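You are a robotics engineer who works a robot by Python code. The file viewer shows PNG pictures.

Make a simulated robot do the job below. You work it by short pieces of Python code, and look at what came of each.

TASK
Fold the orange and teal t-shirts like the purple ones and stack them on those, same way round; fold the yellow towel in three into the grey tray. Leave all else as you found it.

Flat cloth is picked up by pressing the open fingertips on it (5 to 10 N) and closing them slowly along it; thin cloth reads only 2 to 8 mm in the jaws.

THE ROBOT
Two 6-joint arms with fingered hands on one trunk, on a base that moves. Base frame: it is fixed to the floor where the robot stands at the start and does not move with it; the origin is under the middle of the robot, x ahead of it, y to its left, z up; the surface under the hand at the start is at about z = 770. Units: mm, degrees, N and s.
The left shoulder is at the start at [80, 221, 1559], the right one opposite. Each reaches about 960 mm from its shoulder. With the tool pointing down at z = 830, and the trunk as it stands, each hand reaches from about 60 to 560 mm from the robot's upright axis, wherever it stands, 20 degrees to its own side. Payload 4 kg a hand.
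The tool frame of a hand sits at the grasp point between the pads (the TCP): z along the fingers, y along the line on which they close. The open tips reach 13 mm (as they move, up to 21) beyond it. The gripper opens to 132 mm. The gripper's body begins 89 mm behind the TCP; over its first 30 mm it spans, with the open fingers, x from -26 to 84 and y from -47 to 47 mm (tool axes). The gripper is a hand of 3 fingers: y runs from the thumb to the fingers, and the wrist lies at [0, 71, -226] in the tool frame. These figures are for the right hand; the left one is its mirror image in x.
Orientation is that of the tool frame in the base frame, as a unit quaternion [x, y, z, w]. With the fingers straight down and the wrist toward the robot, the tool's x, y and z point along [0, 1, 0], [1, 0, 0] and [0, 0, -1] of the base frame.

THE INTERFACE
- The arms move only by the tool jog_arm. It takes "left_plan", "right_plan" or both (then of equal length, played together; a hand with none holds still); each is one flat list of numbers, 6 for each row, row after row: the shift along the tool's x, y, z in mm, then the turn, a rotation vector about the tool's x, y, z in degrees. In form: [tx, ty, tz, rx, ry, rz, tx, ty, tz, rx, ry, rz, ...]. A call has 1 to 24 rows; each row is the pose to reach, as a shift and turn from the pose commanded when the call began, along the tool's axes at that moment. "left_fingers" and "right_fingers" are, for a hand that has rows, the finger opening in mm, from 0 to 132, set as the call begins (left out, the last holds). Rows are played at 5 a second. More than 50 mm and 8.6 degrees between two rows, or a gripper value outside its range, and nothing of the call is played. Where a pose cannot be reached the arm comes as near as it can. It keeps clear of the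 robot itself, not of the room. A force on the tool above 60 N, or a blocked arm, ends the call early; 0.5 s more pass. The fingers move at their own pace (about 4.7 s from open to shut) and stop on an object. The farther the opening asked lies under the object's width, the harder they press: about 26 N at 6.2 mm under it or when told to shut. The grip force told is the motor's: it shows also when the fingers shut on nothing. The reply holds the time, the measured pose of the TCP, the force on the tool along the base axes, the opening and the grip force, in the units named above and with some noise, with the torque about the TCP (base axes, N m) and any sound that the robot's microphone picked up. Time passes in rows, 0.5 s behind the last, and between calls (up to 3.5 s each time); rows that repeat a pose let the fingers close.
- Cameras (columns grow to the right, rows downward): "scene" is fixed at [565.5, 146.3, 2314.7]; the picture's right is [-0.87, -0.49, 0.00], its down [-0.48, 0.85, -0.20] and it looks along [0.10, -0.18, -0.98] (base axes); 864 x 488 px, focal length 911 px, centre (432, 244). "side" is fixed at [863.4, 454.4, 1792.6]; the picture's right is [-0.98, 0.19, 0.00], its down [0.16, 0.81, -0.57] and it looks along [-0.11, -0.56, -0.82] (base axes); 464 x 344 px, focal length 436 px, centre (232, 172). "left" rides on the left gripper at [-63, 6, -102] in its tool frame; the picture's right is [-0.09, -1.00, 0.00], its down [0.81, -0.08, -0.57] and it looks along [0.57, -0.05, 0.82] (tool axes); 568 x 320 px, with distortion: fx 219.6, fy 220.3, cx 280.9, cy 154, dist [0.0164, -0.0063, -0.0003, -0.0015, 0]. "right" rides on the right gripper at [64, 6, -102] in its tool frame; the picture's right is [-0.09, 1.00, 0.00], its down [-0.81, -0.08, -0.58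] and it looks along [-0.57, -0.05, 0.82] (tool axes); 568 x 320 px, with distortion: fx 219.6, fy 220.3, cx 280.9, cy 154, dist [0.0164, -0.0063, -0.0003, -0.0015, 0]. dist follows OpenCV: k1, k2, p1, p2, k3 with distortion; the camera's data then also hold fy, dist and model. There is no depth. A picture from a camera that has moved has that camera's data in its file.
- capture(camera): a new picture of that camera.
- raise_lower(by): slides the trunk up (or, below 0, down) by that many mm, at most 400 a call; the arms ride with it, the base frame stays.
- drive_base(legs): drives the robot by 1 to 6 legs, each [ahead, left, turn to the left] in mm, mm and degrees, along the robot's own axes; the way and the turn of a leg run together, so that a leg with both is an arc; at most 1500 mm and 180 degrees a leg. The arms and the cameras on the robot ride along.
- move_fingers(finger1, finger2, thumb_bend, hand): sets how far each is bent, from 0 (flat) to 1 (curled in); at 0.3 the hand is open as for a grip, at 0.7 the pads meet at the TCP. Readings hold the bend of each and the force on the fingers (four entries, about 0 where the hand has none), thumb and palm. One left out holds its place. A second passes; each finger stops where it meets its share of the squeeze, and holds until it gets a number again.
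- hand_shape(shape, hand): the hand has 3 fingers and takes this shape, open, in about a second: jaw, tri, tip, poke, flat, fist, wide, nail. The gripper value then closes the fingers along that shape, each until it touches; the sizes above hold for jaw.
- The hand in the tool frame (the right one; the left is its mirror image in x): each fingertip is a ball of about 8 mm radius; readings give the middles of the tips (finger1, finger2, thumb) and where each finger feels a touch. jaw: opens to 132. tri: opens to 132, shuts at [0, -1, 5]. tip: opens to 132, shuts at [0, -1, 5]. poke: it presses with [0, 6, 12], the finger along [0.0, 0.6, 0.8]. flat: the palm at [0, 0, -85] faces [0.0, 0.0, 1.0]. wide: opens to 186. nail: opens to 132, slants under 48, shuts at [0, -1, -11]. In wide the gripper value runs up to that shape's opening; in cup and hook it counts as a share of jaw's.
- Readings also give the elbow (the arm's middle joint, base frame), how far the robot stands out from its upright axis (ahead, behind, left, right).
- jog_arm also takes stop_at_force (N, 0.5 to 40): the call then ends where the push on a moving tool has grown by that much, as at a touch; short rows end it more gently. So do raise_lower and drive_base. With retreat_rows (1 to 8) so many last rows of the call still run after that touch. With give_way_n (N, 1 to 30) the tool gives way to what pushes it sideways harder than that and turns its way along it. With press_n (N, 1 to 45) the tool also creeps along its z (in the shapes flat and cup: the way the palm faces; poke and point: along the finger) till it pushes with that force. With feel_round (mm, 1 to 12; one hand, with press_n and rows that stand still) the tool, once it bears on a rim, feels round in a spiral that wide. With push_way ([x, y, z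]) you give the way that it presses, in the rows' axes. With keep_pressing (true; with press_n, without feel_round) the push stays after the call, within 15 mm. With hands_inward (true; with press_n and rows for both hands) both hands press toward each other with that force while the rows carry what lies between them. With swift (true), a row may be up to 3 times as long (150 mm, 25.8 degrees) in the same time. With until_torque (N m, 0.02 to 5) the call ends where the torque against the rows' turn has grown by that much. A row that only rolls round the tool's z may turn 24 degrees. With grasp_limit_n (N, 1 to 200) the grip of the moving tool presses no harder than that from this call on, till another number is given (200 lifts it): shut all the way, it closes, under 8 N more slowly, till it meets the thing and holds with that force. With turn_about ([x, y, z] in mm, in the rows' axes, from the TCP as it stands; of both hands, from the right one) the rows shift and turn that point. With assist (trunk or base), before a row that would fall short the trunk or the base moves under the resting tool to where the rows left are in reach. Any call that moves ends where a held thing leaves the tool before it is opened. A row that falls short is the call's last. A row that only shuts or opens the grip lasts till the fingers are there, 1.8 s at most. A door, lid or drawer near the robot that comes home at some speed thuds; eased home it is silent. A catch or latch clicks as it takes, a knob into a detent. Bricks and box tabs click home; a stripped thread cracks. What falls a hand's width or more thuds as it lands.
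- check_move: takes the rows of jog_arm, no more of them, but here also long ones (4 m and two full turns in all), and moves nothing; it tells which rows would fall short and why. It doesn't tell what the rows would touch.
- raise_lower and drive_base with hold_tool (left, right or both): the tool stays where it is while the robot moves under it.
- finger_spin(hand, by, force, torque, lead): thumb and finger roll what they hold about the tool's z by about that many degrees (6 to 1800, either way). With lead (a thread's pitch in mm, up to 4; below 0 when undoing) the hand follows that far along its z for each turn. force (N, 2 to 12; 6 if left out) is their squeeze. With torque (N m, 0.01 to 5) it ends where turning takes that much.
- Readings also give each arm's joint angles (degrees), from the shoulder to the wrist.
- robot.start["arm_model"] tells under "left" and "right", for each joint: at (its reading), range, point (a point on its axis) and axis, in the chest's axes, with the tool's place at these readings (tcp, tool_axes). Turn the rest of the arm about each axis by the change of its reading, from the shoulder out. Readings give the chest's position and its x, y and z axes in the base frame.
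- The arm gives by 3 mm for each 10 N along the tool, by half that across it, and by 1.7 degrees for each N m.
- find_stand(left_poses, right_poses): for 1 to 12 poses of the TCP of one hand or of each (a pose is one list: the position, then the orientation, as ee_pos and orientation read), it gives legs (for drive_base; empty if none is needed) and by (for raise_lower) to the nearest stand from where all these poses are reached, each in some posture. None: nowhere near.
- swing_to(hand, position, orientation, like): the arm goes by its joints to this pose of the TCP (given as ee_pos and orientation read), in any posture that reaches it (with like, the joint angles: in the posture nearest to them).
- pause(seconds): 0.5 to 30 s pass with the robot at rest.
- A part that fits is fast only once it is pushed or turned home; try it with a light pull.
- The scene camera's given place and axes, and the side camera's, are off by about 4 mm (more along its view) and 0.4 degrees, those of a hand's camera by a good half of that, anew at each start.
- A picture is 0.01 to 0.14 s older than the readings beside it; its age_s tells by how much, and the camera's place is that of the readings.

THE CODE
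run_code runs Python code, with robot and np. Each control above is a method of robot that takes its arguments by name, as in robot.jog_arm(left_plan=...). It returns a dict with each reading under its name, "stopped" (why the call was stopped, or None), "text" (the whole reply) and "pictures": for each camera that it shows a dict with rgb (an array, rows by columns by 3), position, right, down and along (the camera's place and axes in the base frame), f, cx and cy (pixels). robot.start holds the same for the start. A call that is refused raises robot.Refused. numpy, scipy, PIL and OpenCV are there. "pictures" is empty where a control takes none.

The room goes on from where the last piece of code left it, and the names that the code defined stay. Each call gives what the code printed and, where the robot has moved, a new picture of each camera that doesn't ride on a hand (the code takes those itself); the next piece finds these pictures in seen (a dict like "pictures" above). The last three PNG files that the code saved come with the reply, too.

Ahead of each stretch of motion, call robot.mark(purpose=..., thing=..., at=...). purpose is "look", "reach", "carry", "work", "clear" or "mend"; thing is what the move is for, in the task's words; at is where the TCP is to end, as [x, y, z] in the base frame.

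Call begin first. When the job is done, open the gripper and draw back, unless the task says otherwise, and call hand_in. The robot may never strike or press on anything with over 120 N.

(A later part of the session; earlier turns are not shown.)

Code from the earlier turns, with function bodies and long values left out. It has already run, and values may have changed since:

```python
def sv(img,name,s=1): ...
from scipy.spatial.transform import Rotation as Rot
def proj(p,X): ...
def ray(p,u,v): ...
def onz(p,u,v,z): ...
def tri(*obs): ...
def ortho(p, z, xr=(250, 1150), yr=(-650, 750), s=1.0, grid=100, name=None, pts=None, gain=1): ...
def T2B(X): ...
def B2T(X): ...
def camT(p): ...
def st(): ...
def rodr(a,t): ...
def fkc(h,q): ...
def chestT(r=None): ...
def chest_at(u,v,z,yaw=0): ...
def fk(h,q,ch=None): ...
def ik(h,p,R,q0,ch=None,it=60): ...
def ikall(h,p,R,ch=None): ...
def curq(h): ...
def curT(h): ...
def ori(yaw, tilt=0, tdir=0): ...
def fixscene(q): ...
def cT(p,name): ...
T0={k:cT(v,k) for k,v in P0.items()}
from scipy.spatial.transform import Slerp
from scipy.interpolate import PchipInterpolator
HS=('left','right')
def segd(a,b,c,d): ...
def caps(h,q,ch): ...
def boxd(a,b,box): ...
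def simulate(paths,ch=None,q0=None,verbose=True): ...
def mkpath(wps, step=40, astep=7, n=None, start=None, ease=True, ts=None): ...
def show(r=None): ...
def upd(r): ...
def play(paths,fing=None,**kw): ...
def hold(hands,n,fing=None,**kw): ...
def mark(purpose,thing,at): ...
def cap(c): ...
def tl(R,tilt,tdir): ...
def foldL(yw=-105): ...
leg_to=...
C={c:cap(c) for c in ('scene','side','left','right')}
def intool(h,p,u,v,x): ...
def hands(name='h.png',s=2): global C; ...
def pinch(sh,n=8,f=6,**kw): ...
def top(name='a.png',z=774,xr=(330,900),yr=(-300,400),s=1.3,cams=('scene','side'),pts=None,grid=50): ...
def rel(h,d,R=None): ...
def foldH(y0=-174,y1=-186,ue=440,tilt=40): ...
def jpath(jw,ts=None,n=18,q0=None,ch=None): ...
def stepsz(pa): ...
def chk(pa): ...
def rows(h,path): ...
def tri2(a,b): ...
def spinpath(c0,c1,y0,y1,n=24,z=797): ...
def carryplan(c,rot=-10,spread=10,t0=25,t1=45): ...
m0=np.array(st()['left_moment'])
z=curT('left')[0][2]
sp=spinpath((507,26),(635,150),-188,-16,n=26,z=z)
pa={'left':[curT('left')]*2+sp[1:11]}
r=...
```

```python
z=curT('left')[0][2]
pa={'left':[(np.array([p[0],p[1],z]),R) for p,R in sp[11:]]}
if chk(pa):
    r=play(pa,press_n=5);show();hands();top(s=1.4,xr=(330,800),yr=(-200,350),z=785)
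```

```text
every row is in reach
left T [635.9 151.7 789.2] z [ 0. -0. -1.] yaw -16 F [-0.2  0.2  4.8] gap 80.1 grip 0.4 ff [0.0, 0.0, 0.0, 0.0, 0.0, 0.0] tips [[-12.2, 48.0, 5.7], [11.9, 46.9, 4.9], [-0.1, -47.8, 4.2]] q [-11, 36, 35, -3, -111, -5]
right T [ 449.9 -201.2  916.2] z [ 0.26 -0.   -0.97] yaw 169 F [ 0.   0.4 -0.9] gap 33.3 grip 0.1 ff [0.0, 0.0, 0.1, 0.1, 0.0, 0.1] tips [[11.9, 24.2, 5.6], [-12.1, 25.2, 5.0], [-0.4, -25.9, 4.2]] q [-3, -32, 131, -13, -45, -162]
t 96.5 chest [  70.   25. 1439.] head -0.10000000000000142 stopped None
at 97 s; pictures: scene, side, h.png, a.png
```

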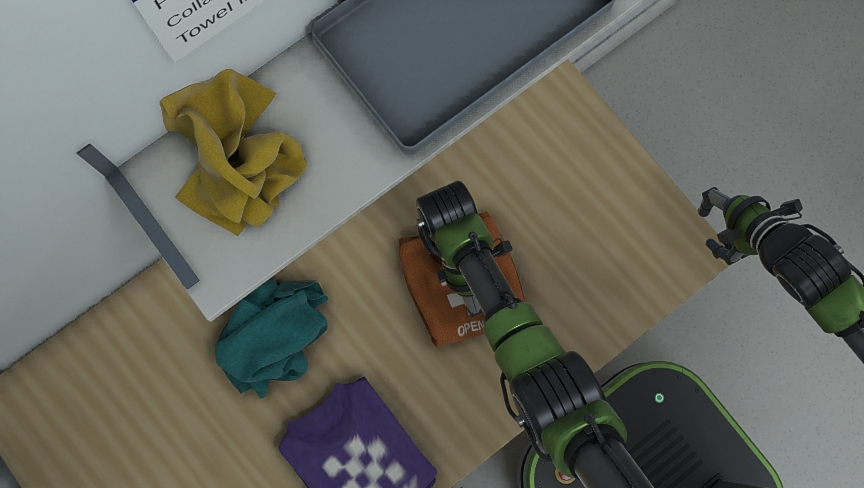

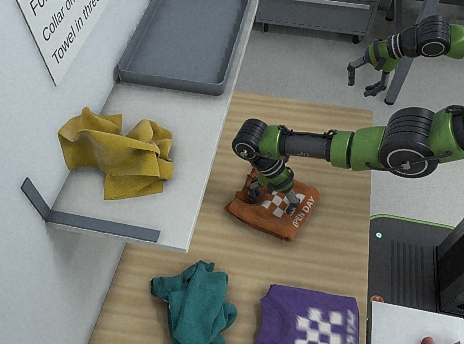

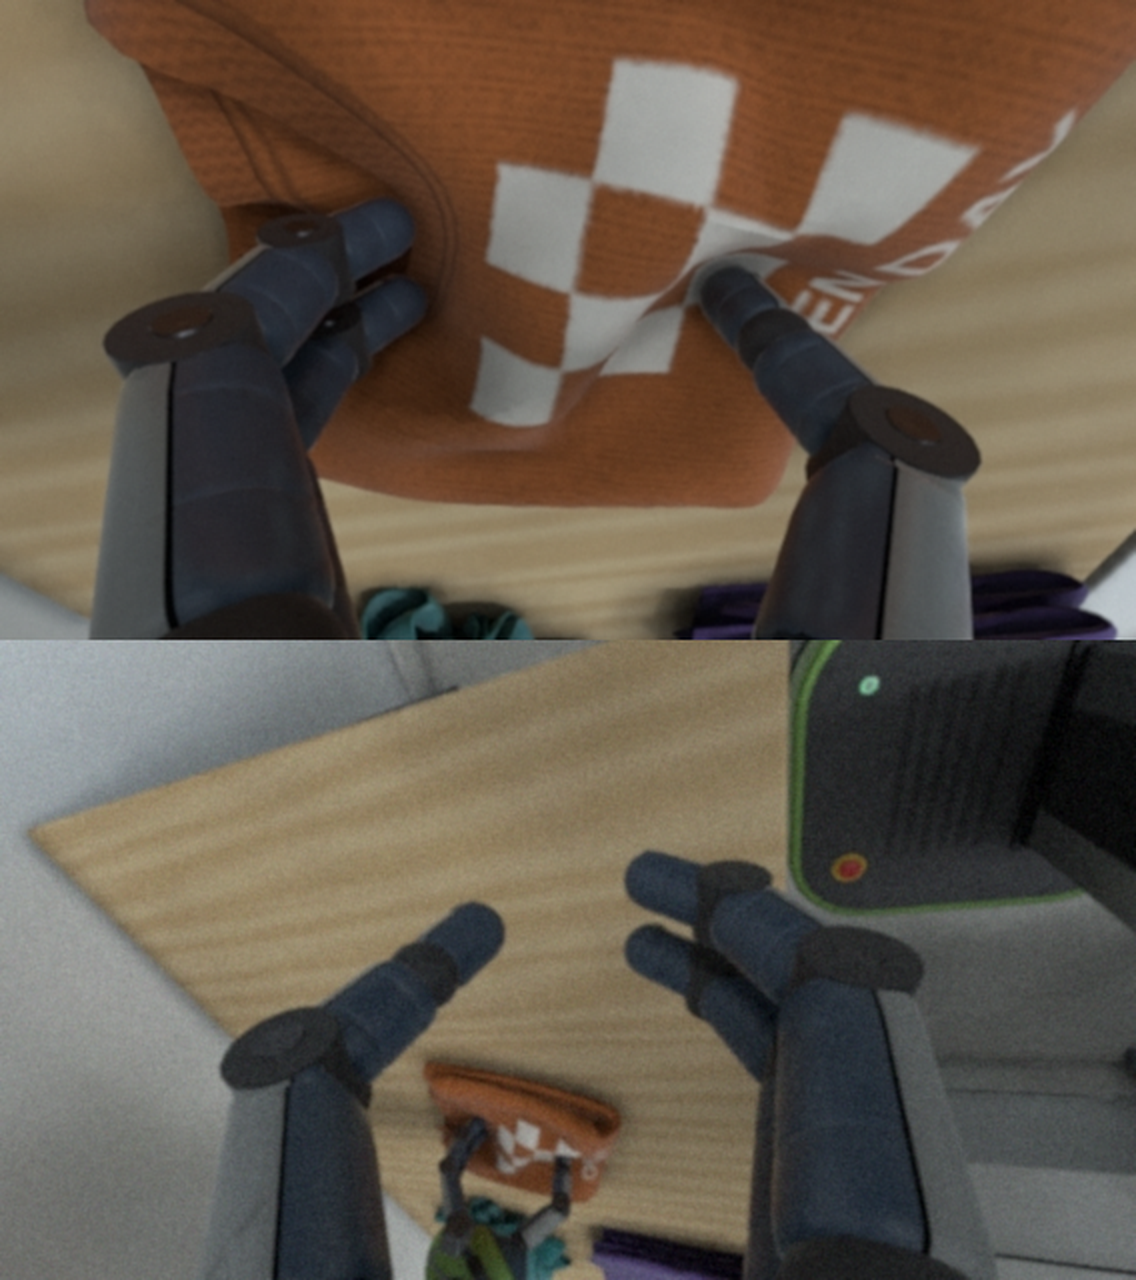

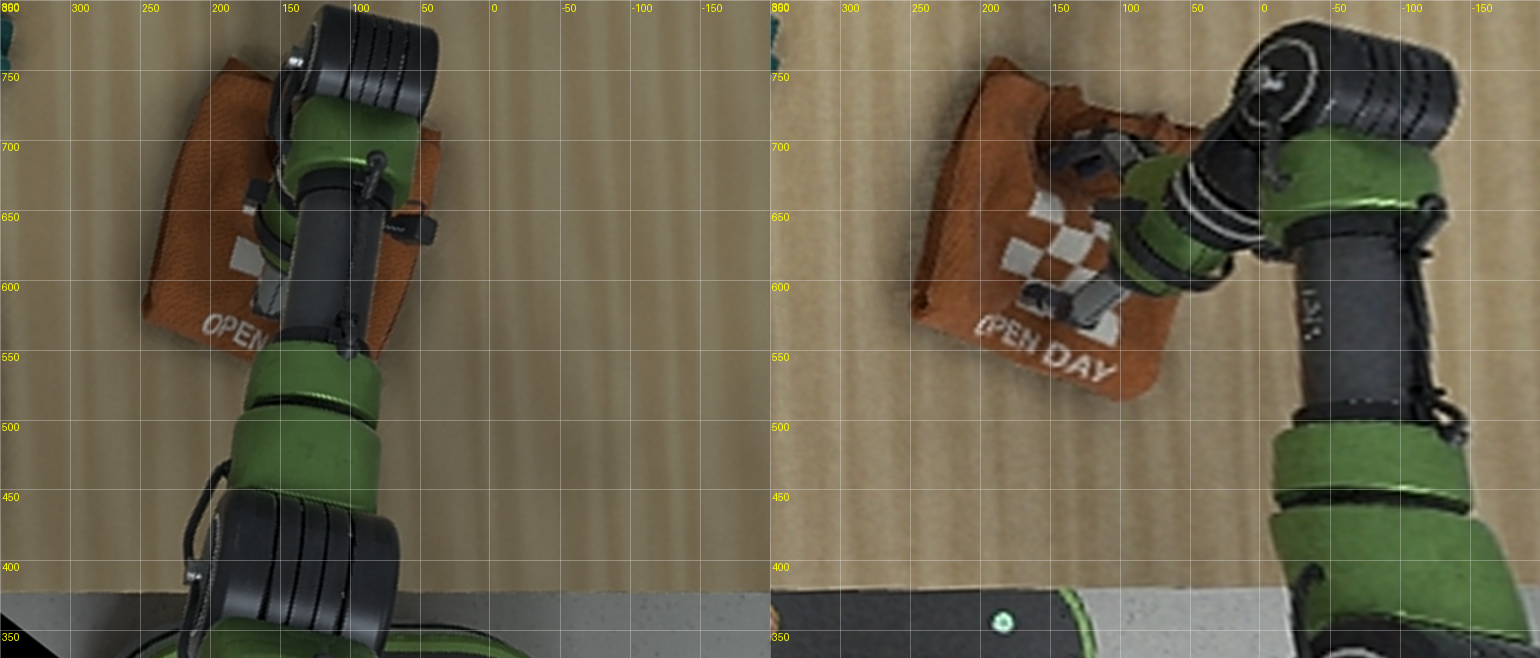

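```python
print(st()['text'][:200])
mark('mend','orange t-shirt',(636,152,789))
r=hold(['left'],4,fing={'left':102},press_n=3);show();hands();top(s=1.4,xr=(330,800),yr=(-200,350),z=785)
```

```text
time_s: 96.5
left_ee_pos: [644.6, -108.8, 789.2]
left_orientation: [0.903, 0.431, 0.0, 0.001]
left_ft_force: [-0.1, 0.3, 4.8]
left_moment: [0.16, 0.03, -0.11]
left_finger_gap: 80.1
left_gripper_force:
left T [634.6 151.5 788.7] z [-0.01 -0.   -1.  ] yaw -16 F [-0.7  0.   4.5] gap 91.6 grip 2.4 ff [0.0, 0.0, 0.1, 0.0, 0.1, 0.0] tips [[-12.1, 51.5, 6.4], [12.4, 54.4, 6.1], [0.7, -52.6, 3.9]] q [-11, 37, 35, -3, -111, -4]
right T [ 449.8 -201.3  916.2] z [ 0.26 -0.   -0.97] yaw 169 F [ 0.1  0.5 -0.8] gap 33.3 grip 0.1 ff [0.0, 0.0, 0.0, 0.1, 0.1, 0.0] tips [[11.9, 24.2, 5.6], [-12.1, 25.2, 5.0], [-0.4, -25.9, 4.2]] q [-3, -32, 131, -13, -45, -162]
t 99.2 chest [  69.   25. 1439.] head -0.10000000000000142 stopped None
at 99 s; pictures: scene, side, h.png, a.png
```

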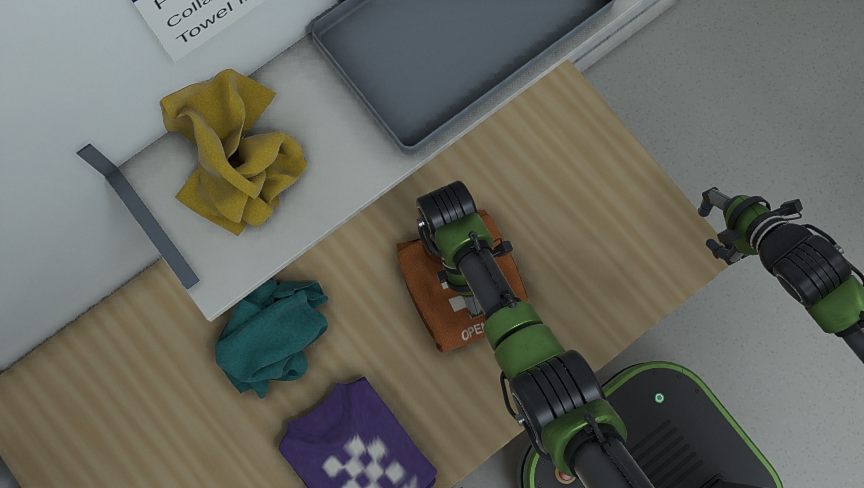

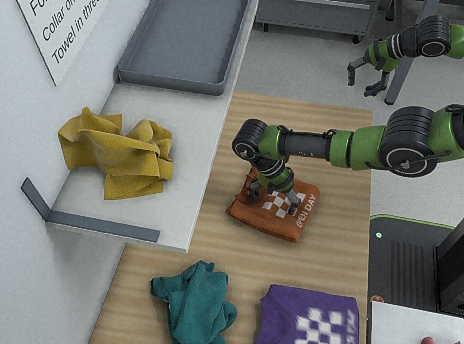

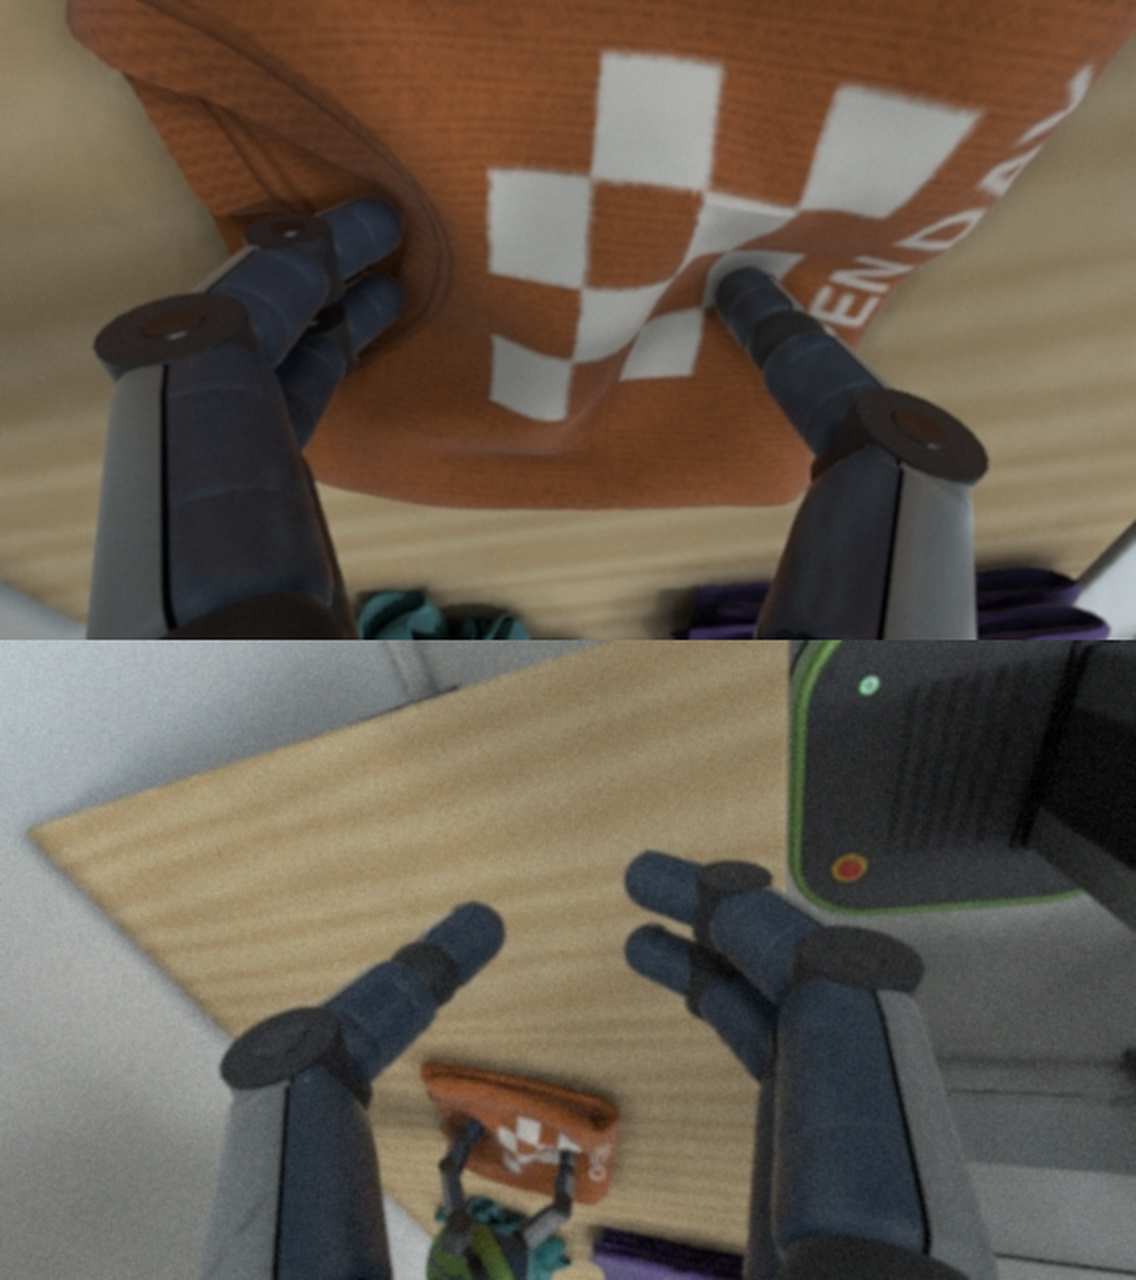

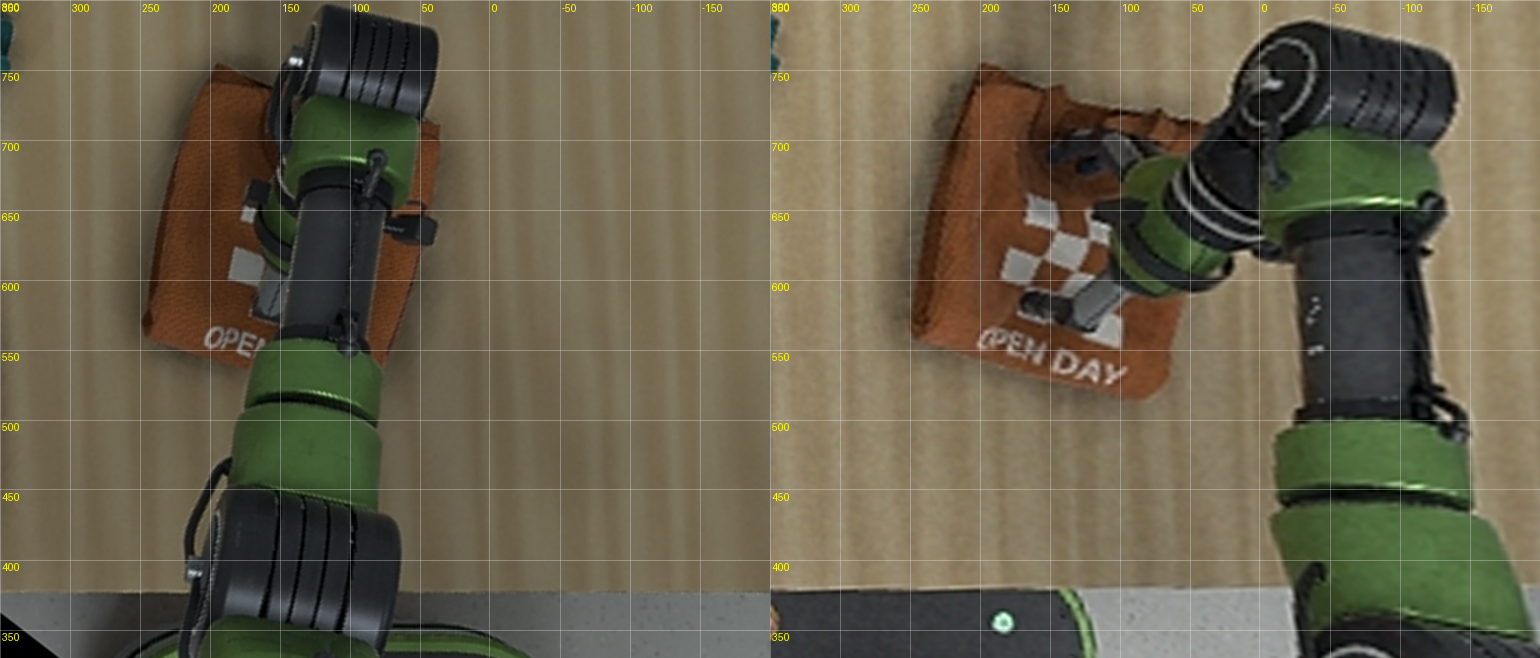

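```python
mark('reach','orange t-shirt',(555,224,790))
R0=curT('left')[1]
pa1=mkpath({'left':[((635,152,796),R0),((640,155,830),ori(-12,8,-10))]},step=8,n=5)
oL=lambda t,ex=-15:ori(180-10+ex,t,-10+ex);oR=lambda t,ex=-15:ori(180+10+ex,t,10+ex)
pa2=mkpath({'left':[((625,200,875),ori(40,22,-5)),((570,235,885),ori(100,22,-15)),((530,235,865),oL(25))],
            'right':[((450,-150,905),ori(172,18,0)),((470,-20,885),ori(174,22,0)),((500,95,865),oR(25))]},start={'left':pa1['left'][-1]},n=19) if False else None
W={'left':[((625,200,875),ori(40,22,-5)),((570,235,885),ori(100,22,-15)),((530,235,865),oL(25))],
   'right':[((450,-150,905),ori(172,18,0)),((470,-20,885),ori(174,22,0)),((500,95,865),oR(25))]}
pa2=mkpath(W,start={'left':pa1['left'][-1]})
print(len(pa2['left']))
pa={'left':pa1['left']+pa2['left'],'right':[curT('right')]*len(pa1['left'])+pa2['right']}
q,_,_,_=simulate(pa)
for b in ((55,23,1439,20),(40,20,1439,42)):simulate({h:pa[h][-1:] for h in HS},chest_at(*b),q)
```

```text
26
 rows 31 ikerr {'left': 25.2, 'right': 0.3} margin {'left': (0, 4, 1), 'right': (10, 5, 0)} jump {'left': 10, 'right': 4} clear {('left', 'shelf'): (43, 'wrist', 5), 'arms': (66, 'hand', 'hand', 30)} qend {'left': [13, -21, 111, 53, -45, 119], 'right': [-57, -3, 95, -61, -66, -105]}
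 rows 1 ikerr {'left': 0.0, 'right': 0.0} margin {'left': (46, 5, 0), 'right': (43, 2, 0)} jump {'left': 0, 'right': 0} clear {'arms': (66, 'hand', 'hand', 0)} qend {'left': [-12, -7, 99, 47, -42, 126], 'right': [-42, -12, 104, -62, -71, -102]}
 rows 1 ikerr {'left': 0.1, 'right': 0.1} margin {'left': (49, 5, 0), 'right': (34, 2, 0)} jump {'left': 0, 'right': 0} clear {'arms': (65, 'hand', 'hand', 0)} qend {'left': [-33, 10, 80, 50, -41, 123], 'right': [-22, -24, 113, -64, -71, -99]}
at 99 s; pictures: none, as the robot has not moved
```

```python
def mkpath(wps,step=40,astep=7,n=None,start=None,ease=True,ts=None,lim=(48,8.2)):
    W={h:[(start[h] if start and h in start else curT(h))]+[(np.array(p,float),R) for p,R in w] for h,w in wps.items()}
    m=len(next(iter(W.values())));seg=np.zeros(m-1)
    for h,w in W.items():
        for i in range(m-1):
            seg[i]=max(seg[i],np.linalg.norm(w[i+1][0]-w[i][0])/step,np.degrees(Rot.from_matrix(w[i+1][1]@w[i][1].T).magnitude())/astep,1e-3)
    if ts is not None: seg=np.array(ts,float)
    t=np.r_[0,np.cumsum(seg)];N=n or max(1,int(np.ceil(t[-1]+(1.5 if ease else 0))))
    while True:
        w_=np.ones(N)
        if ease and N>2:
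            w_[0]=w_[-1]=0.45
            if N>5:w_[1]=w_[-2]=0.8
        s=np.minimum(np.cumsum(w_)/w_.sum()*t[-1],t[-1]);out={};ok=True
        for h,w in W.items():
            ps=PchipInterpolator(t,np.array([x[0] for x in w]))(s);Rs=Slerp(t,Rot.from_matrix(np.array([x[1] for x in w])))(s).as_matrix()
            out[h]=list(zip(ps,Rs));pr=[w[0]]+out[h]
            for a,b in zip(pr[:-1],pr[1:]):
                if np.linalg.norm(a[0]-b[0])>lim[0] or np.degrees(Rot.from_matrix(a[1]@b[1].T).magnitude())>lim[1]:ok=False
        if ok:return out
        N+=1
SW=(75,17)
pr,Rr=curT('right')
W={'left':[((635,152,798),R0),((645,155,832),ori(-12,14,-10)),((635,200,878),ori(40,28,-5)),((570,235,885),ori(100,24,-15)),((530,235,865),oL(25))],
   'right':[(pr,Rr),(pr+[0,8,0],Rr),((450,-150,905),ori(172,18,0)),((470,-20,885),ori(174,22,0)),((500,95,865),oR(25))]}
pa=mkpath(W,ts=[2.5,3,4,4.5,4.5],n=21,lim=SW);q,e,m,w=simulate(pa)
if chk(pa):
    r=play(pa,fing={},swift=True);show()
    r=upd(robot.drive_base(legs=[leg_to(42,20,42)],hold_tool='both'));show();hands();top(s=1.4,xr=(330,800),yr=(0,550),z=785)
```

```text
rows 21 ikerr {'left': 3.5, 'right': 0.2} margin {'left': (0, 4, 4), 'right': (10, 5, 0)} jump {'left': 10, 'right': 8} clear {('left', 'shelf'): (52, 'wrist', 5), 'arms': (65, 'hand', 'hand', 20)} qend {'left': [13, -21, 111, 53, -45, 119], 'right': [-57, -3, 95, -61, -66, -105]}
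left hand would fall short: row 6 (row 6: joint 5 at its end (1 is at the shoulder); short by 15.0 mm and 5.0 degrees; another posture of the arm reaches the last pose; with assist the robot looks for a place from which the rows are in reach)
at 99 s; pictures: scene, side
```

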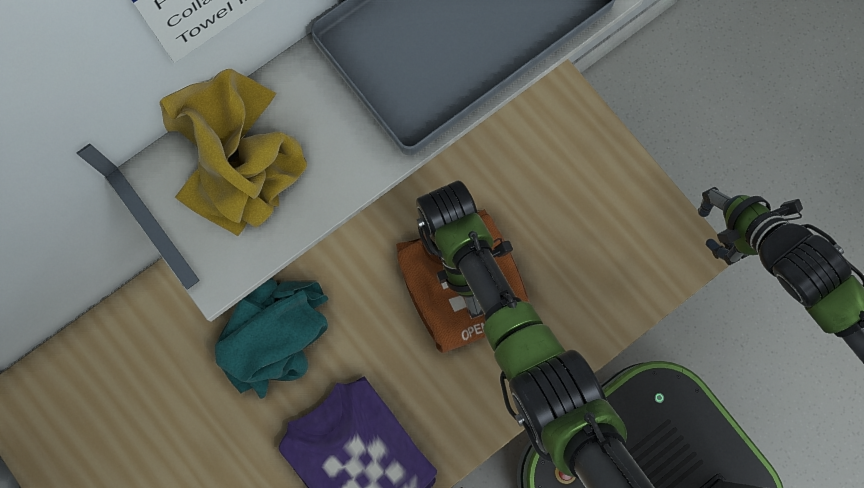

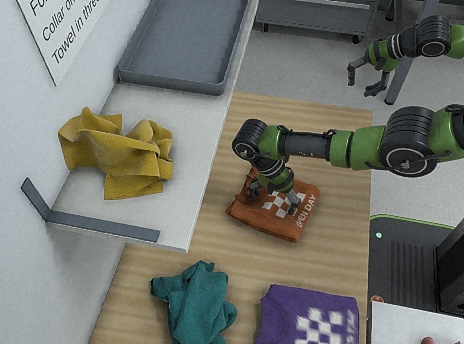

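```python
W={'left':[((637,152,799),ori(-16,2,-10)),((675,152,838),ori(-12,20,-10)),((665,195,882),ori(40,34,-5)),((580,235,885),ori(100,26,-15)),((530,235,865),oL(25))],
   'right':[(pr,Rr),(pr+[0,8,0],Rr),((450,-150,905),ori(172,18,0)),((470,-20,885),ori(174,22,0)),((500,95,865),oR(25))]}
pa=mkpath(W,ts=[2.5,3,4,4.5,4.5],n=21,lim=SW);q,e,m,w=simulate(pa)
if chk(pa):
    r=play(pa,fing={},swift=True);show()
    r=upd(robot.drive_base(legs=[leg_to(42,20,42)],hold_tool='both'));show();hands();top(s=1.4,xr=(330,800),yr=(0,550),z=785)
```

```text
rows 21 ikerr {'left': 0.3, 'right': 0.2} margin {'left': (2, 4, 3), 'right': (10, 5, 0)} jump {'left': 9, 'right': 8} clear {('left', 'shelf'): (43, 'wrist', 5), 'arms': (65, 'hand', 'hand', 20)} qend {'left': [13, -21, 111, 53, -45, 119], 'right': [-57, -3, 95, -61, -66, -105]}
every row is in reach
left T [530.  235.6 862.7] z [ 0.39 -0.18 -0.9 ] yaw 155 F [-0.3 -0.1 -0.3] gap 100.3 grip 0.1 ff [0.1, 0.0, 0.1, 0.0, 0.0, 0.1] tips [[-12.3, 58.8, 4.8], [12.2, 57.7, 5.2], [0.0, -59.9, 3.9]] q [14, -21, 111, 54, -44, 118]
right T [499.5  96.5 865.4] z [ 0.42 -0.03 -0.91] yaw 175 F [ 0.2  0.3 -1.7] gap 33.3 grip 0.1 ff [0.0, 0.1, 0.0, 0.0, 0.0, 0.0] tips [[11.9, 24.2, 5.6], [-12.1, 25.2, 5.0], [-0.4, -25.9, 4.2]] q [-58, -3, 96, -61, -66, -105]
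t 104.4 chest [  69.   26. 1439.] head -0.10000000000000142 stopped None
left T [527.4 241.8 862. ] z [ 0.39 -0.17 -0.91] yaw 156 F [-1.  -0.2 -0.4] gap 100.3 grip 0.0 ff [0.0, 0.0, 0.0, 0.0, 0.0, 0.0] tips [[-12.3, 58.8, 4.8], [12.2, 57.7, 5.2], [0.0, -59.9, 3.9]] q [-33, 8, 82, 50, -41, 123]
right T [499.7 102.3 865.1] z [ 0.42 -0.02 -0.91] yaw 176 F [-0.6  0.3 -1.2] gap 33.3 grip 0.0 ff [0.1, 0.0, 0.0, 0.0, 0.1, 0.0] tips [[11.9, 24.2, 5.6], [-12.1, 25.2, 5.0], [-0.4, -25.9, 4.2]] q [-24, -25, 114, -64, -72, -98]
t 110.9 chest [  45.   21. 1439.] head 42.4 stopped None
at 111 s; pictures: scene, side, h.png, a.png
```

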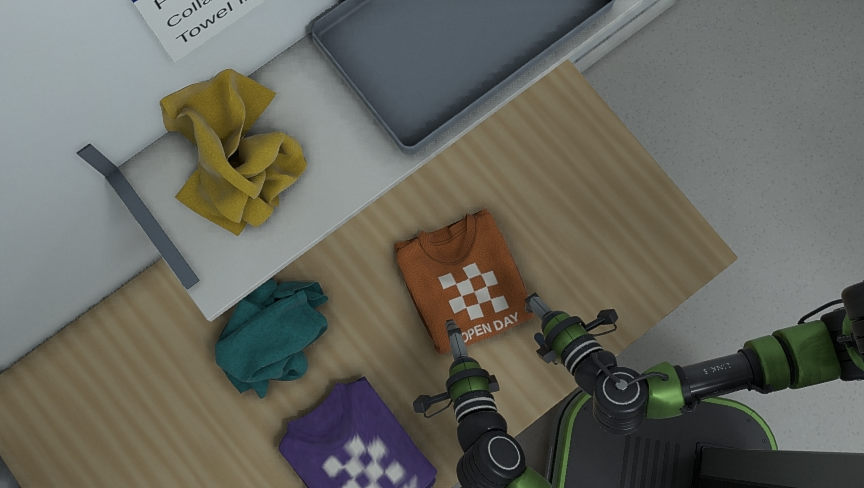

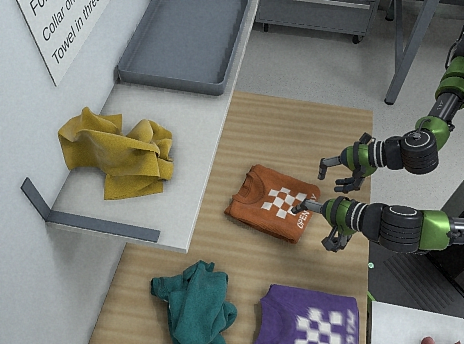

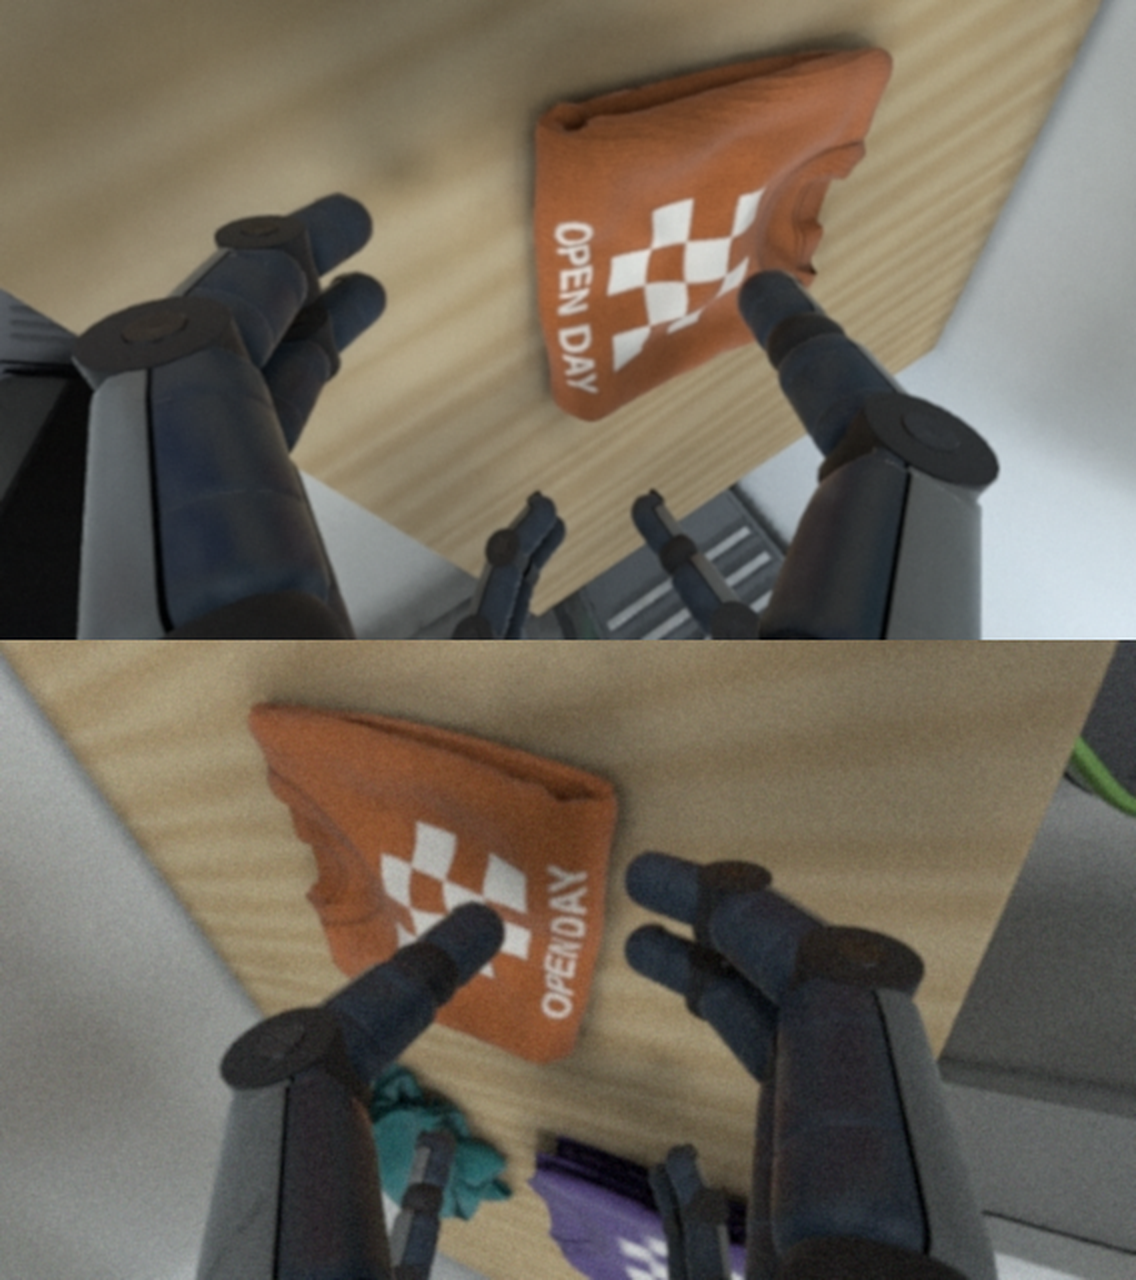

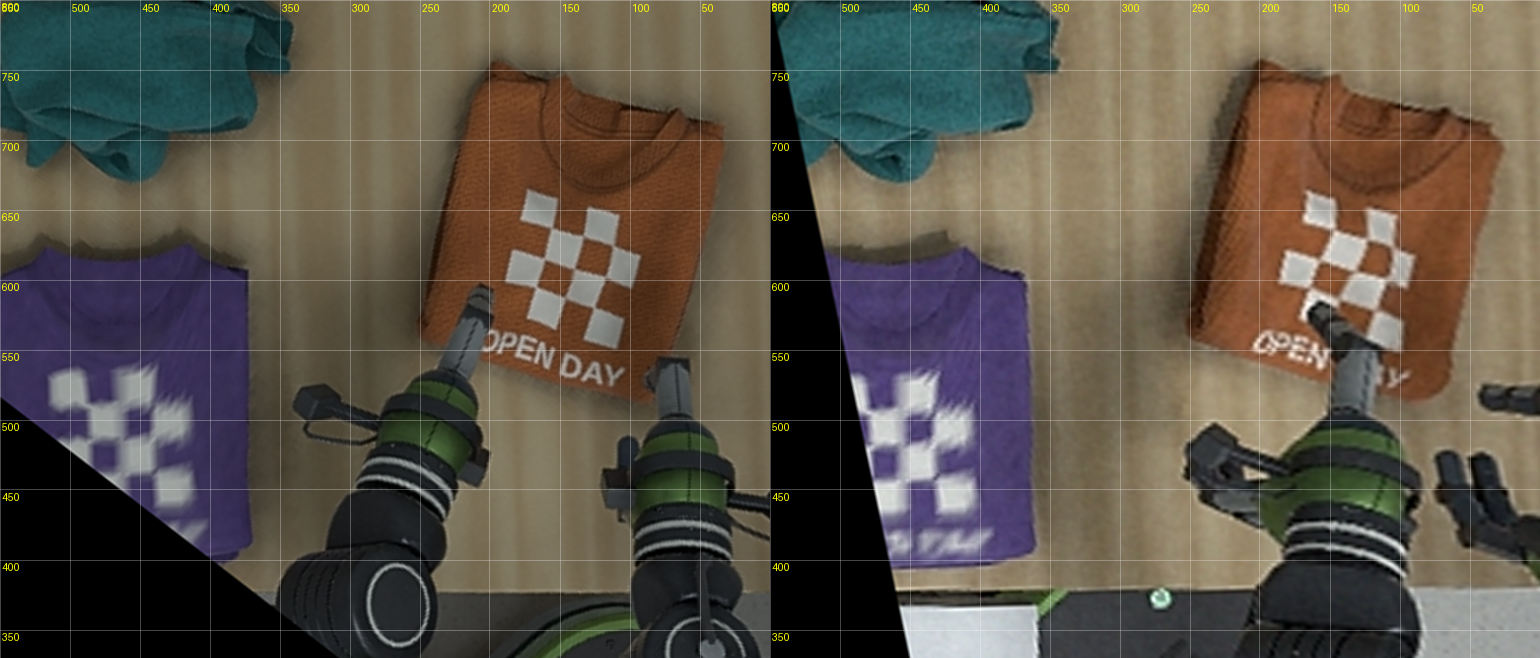

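```python
print('O', tri2((575,232),(558,1003)), 'Y',tri2((580,388),(572,873)))
top(z=783,xr=(470,640),yr=(30,290),s=2.8,cams=('left','right'),grid=20)
# purple top height by matching the print between scene, side and the first left picture
res=[]
for z in range(780,830,3):
    A=[np.array(ortho(p,z,xr=(430,560),yr=(400,490),s=1,grid=0).convert('L')).astype(float) for p in (T0['left'],C['side'],C['scene'])]
    m=(A[1]>1)&(A[2]>1)&(A[0]>1)
    res.append((z,[round(np.corrcoef(A[i][m],A[j][m])[0,1],2) for i,j in ((0,1),(0,2),(1,2))]))
print(res)
```

```text
O (array([555.7, 205.5, 793.4]), [1.1, 1.1]) Y (array([527.1, 117.6, 804.2]), [0.7, 0.7])
[(780, [np.float64(-0.0), np.float64(0.59), np.float64(0.41)]), (783, [np.float64(0.07), np.float64(0.63), np.float64(0.48)]), (786, [np.float64(0.15), np.float64(0.66), np.float64(0.56)]), (789, [np.float64(0.25), np.float64(0.69), np.float64(0.63)]), (792, [np.float64(0.35), np.float64(0.72), np.float64(0.7)]), (795, [np.float64(0.45), np.float64(0.75), np.float64(0.77)]), (798, [np.float64(0.56), np.float64(0.78), np.float64(0.83)]), (801, [np.float64(0.67), np.float64(0.8), np.float64(0.89)]), (804, [np.float64(0.77), np.float64(0.83), np.float64(0.94)]), (807, [np.float64(0.87), np.float64(0.86), np.float64(0.96)]), (810, [np.float64(0.95), np.float64(0.9), np.float64(0.95)]), (813, [np.float64(0.98), np.float64(0.92), np.float64(0.92)]), (816, [np.float64(0.94), np.float64(0.94), np.float64(0.86)]), (819, [np.float64(0.85), np.float64(0.95), np.float64(0.8)]), (822, [np.float64(0.75), np.float64(0.95), np.float64(0.73)]), (825, [np.float64(0.63), np.float64(0.93), np.float64(0.66)]), (828, [np.float64(0.51), np.float64(0.91), np.float64(0.59)])]
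at 111 s; pictures: a.png
```

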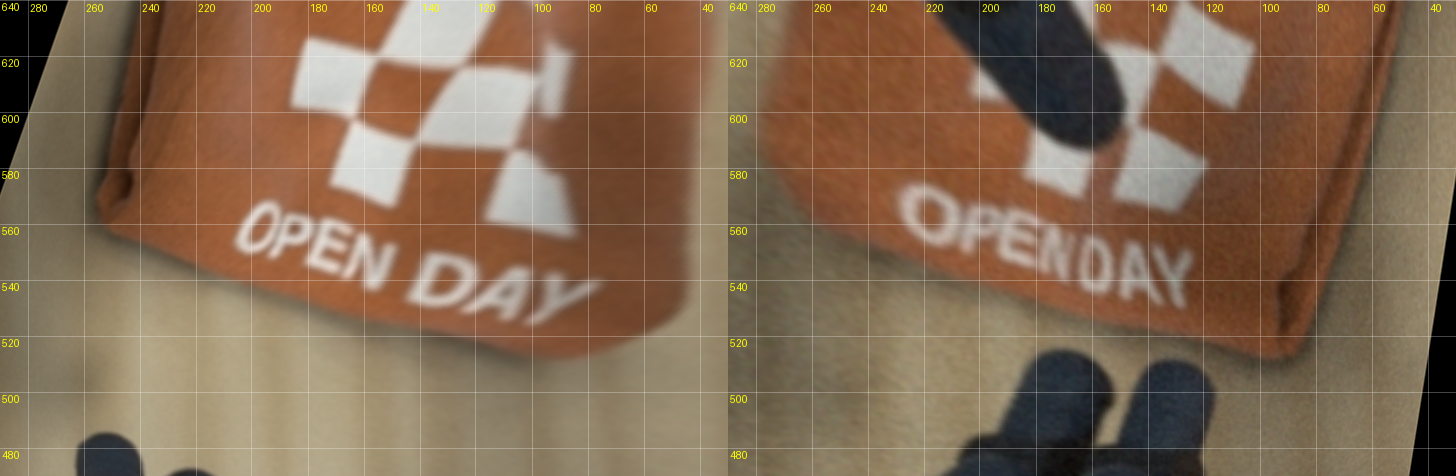

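```python
ex=-14.3;a=np.radians(ex);nrm=np.array([np.cos(a),np.sin(a),0]);alg=np.array([-np.sin(a),np.cos(a),0]);ec=np.array([535,168,0.])
gL=ec+63*alg+10*nrm;gR=ec-63*alg+10*nrm
mark('reach','orange t-shirt',(gL[0],gL[1],791))
pa=mkpath({'left':[(gL+[-4,1,830],oL(20,ex)),(gL+[-1,0,794],oL(18,ex))],'right':[(gR+[-4,1,830],oR(20,ex)),(gR+[-1,0,794],oR(18,ex))]},step=7,n=10)
simulate(pa)
if chk(pa):
    r=play(pa,fing={'left':34,'right':34});r=hold(HS,4,press_n=5);show();hands()
```

```text
rows 10 ikerr {'left': 0.3, 'right': 0.3} margin {'left': (48, 5, 2), 'right': (34, 2, 0)} jump {'left': 3, 'right': 2} clear {'arms': (43, 'hand', 'hand', 7)} qend {'left': [-37, 19, 58, 50, -34, 118], 'right': [-13, -19, 101, -58, -60, -100]}
every row is in reach
left T [559.8 225.9 790.5] z [ 0.29 -0.12 -0.95] yaw 156 F [-2.   1.   4.7] gap 34.5 grip 0.1 ff [1.5, 3.2, 0.0, 0.0, 0.1, 0.0] tips [[-12.5, 24.7, 5.1], [11.7, 23.9, 4.9], [0.0, -25.9, 3.2]] q [-37, 19, 58, 50, -33, 118]
right T [527.9 104.7 790.6] z [ 0.31 -0.02 -0.95] yaw 176 F [-2.9 -0.4  6.4] gap 33.7 grip 0.1 ff [3.6, 3.5, 0.0, 0.0, 0.0, 0.0] tips [[12.0, 24.0, 5.0], [-11.8, 23.8, 5.1], [-0.4, -25.9, 4.2]] q [-13, -19, 100, -58, -60, -99]
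t 115.4 chest [  44.   20. 1439.] head 42.4 stopped None
at 115 s; pictures: scene, side, h.png
```

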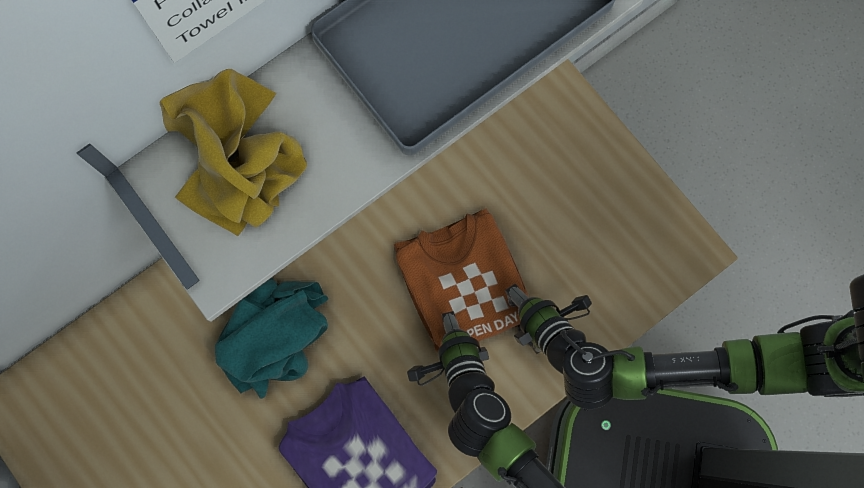

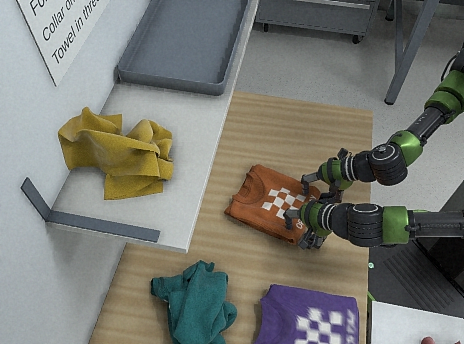

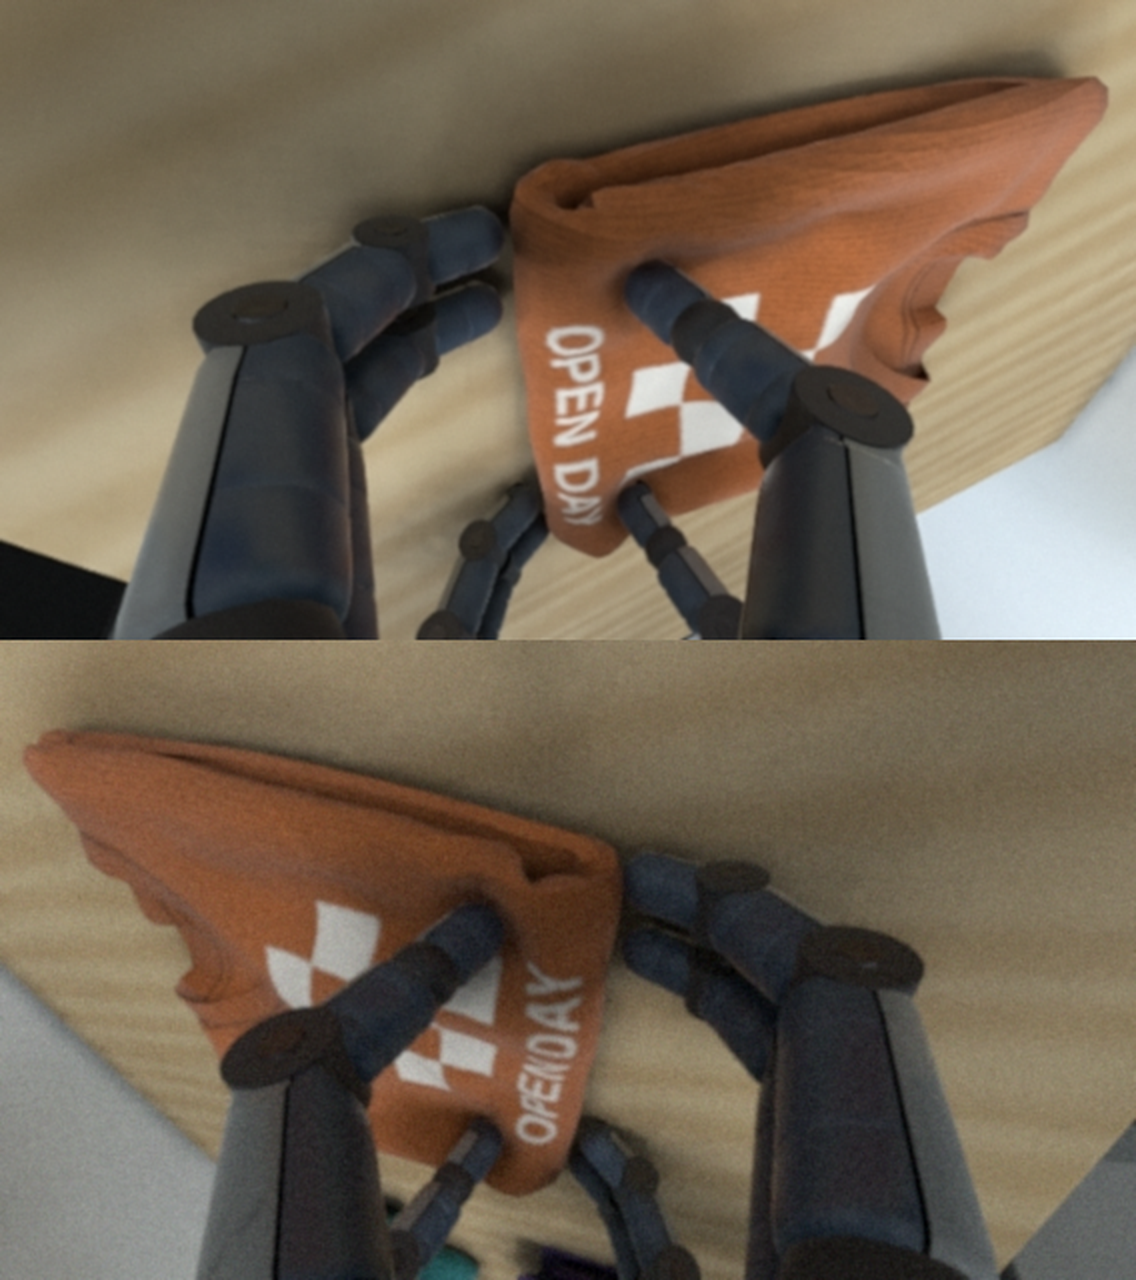

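```python
pa={h:[rel(h,(0,0,-4*min(1,(i+1)/6))) for i in range(8)] for h in HS}
r=play(pa,fing={'left':0,'right':0},press_n=5);show();hands()
```

```text
left T [561.9 224.8 785.7] z [ 0.29 -0.13 -0.95] yaw 156 F [-1.1 -0.9  6. ] gap 2.0 grip 25.9 ff [0.0, 0.0, 0.1, 0.0, 0.0, 0.1] tips [[-12.2, 5.1, 5.0], [12.2, 4.5, 4.6], [-0.4, -15.5, 4.1]] q [-37, 20, 56, 52, -32, 116]
right T [529.5 104.8 785.9] z [ 0.32 -0.02 -0.95] yaw 176 F [-1.1  0.7  5.8] gap 3.4 grip 25.9 ff [0.1, 0.0, 0.0, 0.1, 0.0, 0.1] tips [[11.5, 4.7, 4.9], [-12.3, 3.7, 6.0], [0.0, -15.0, 4.2]] q [-13, -19, 99, -59, -59, -98]
t 120.0 chest [  44.   20. 1439.] head 42.4 stopped None
at 121 s; pictures: scene, side, h.png
```

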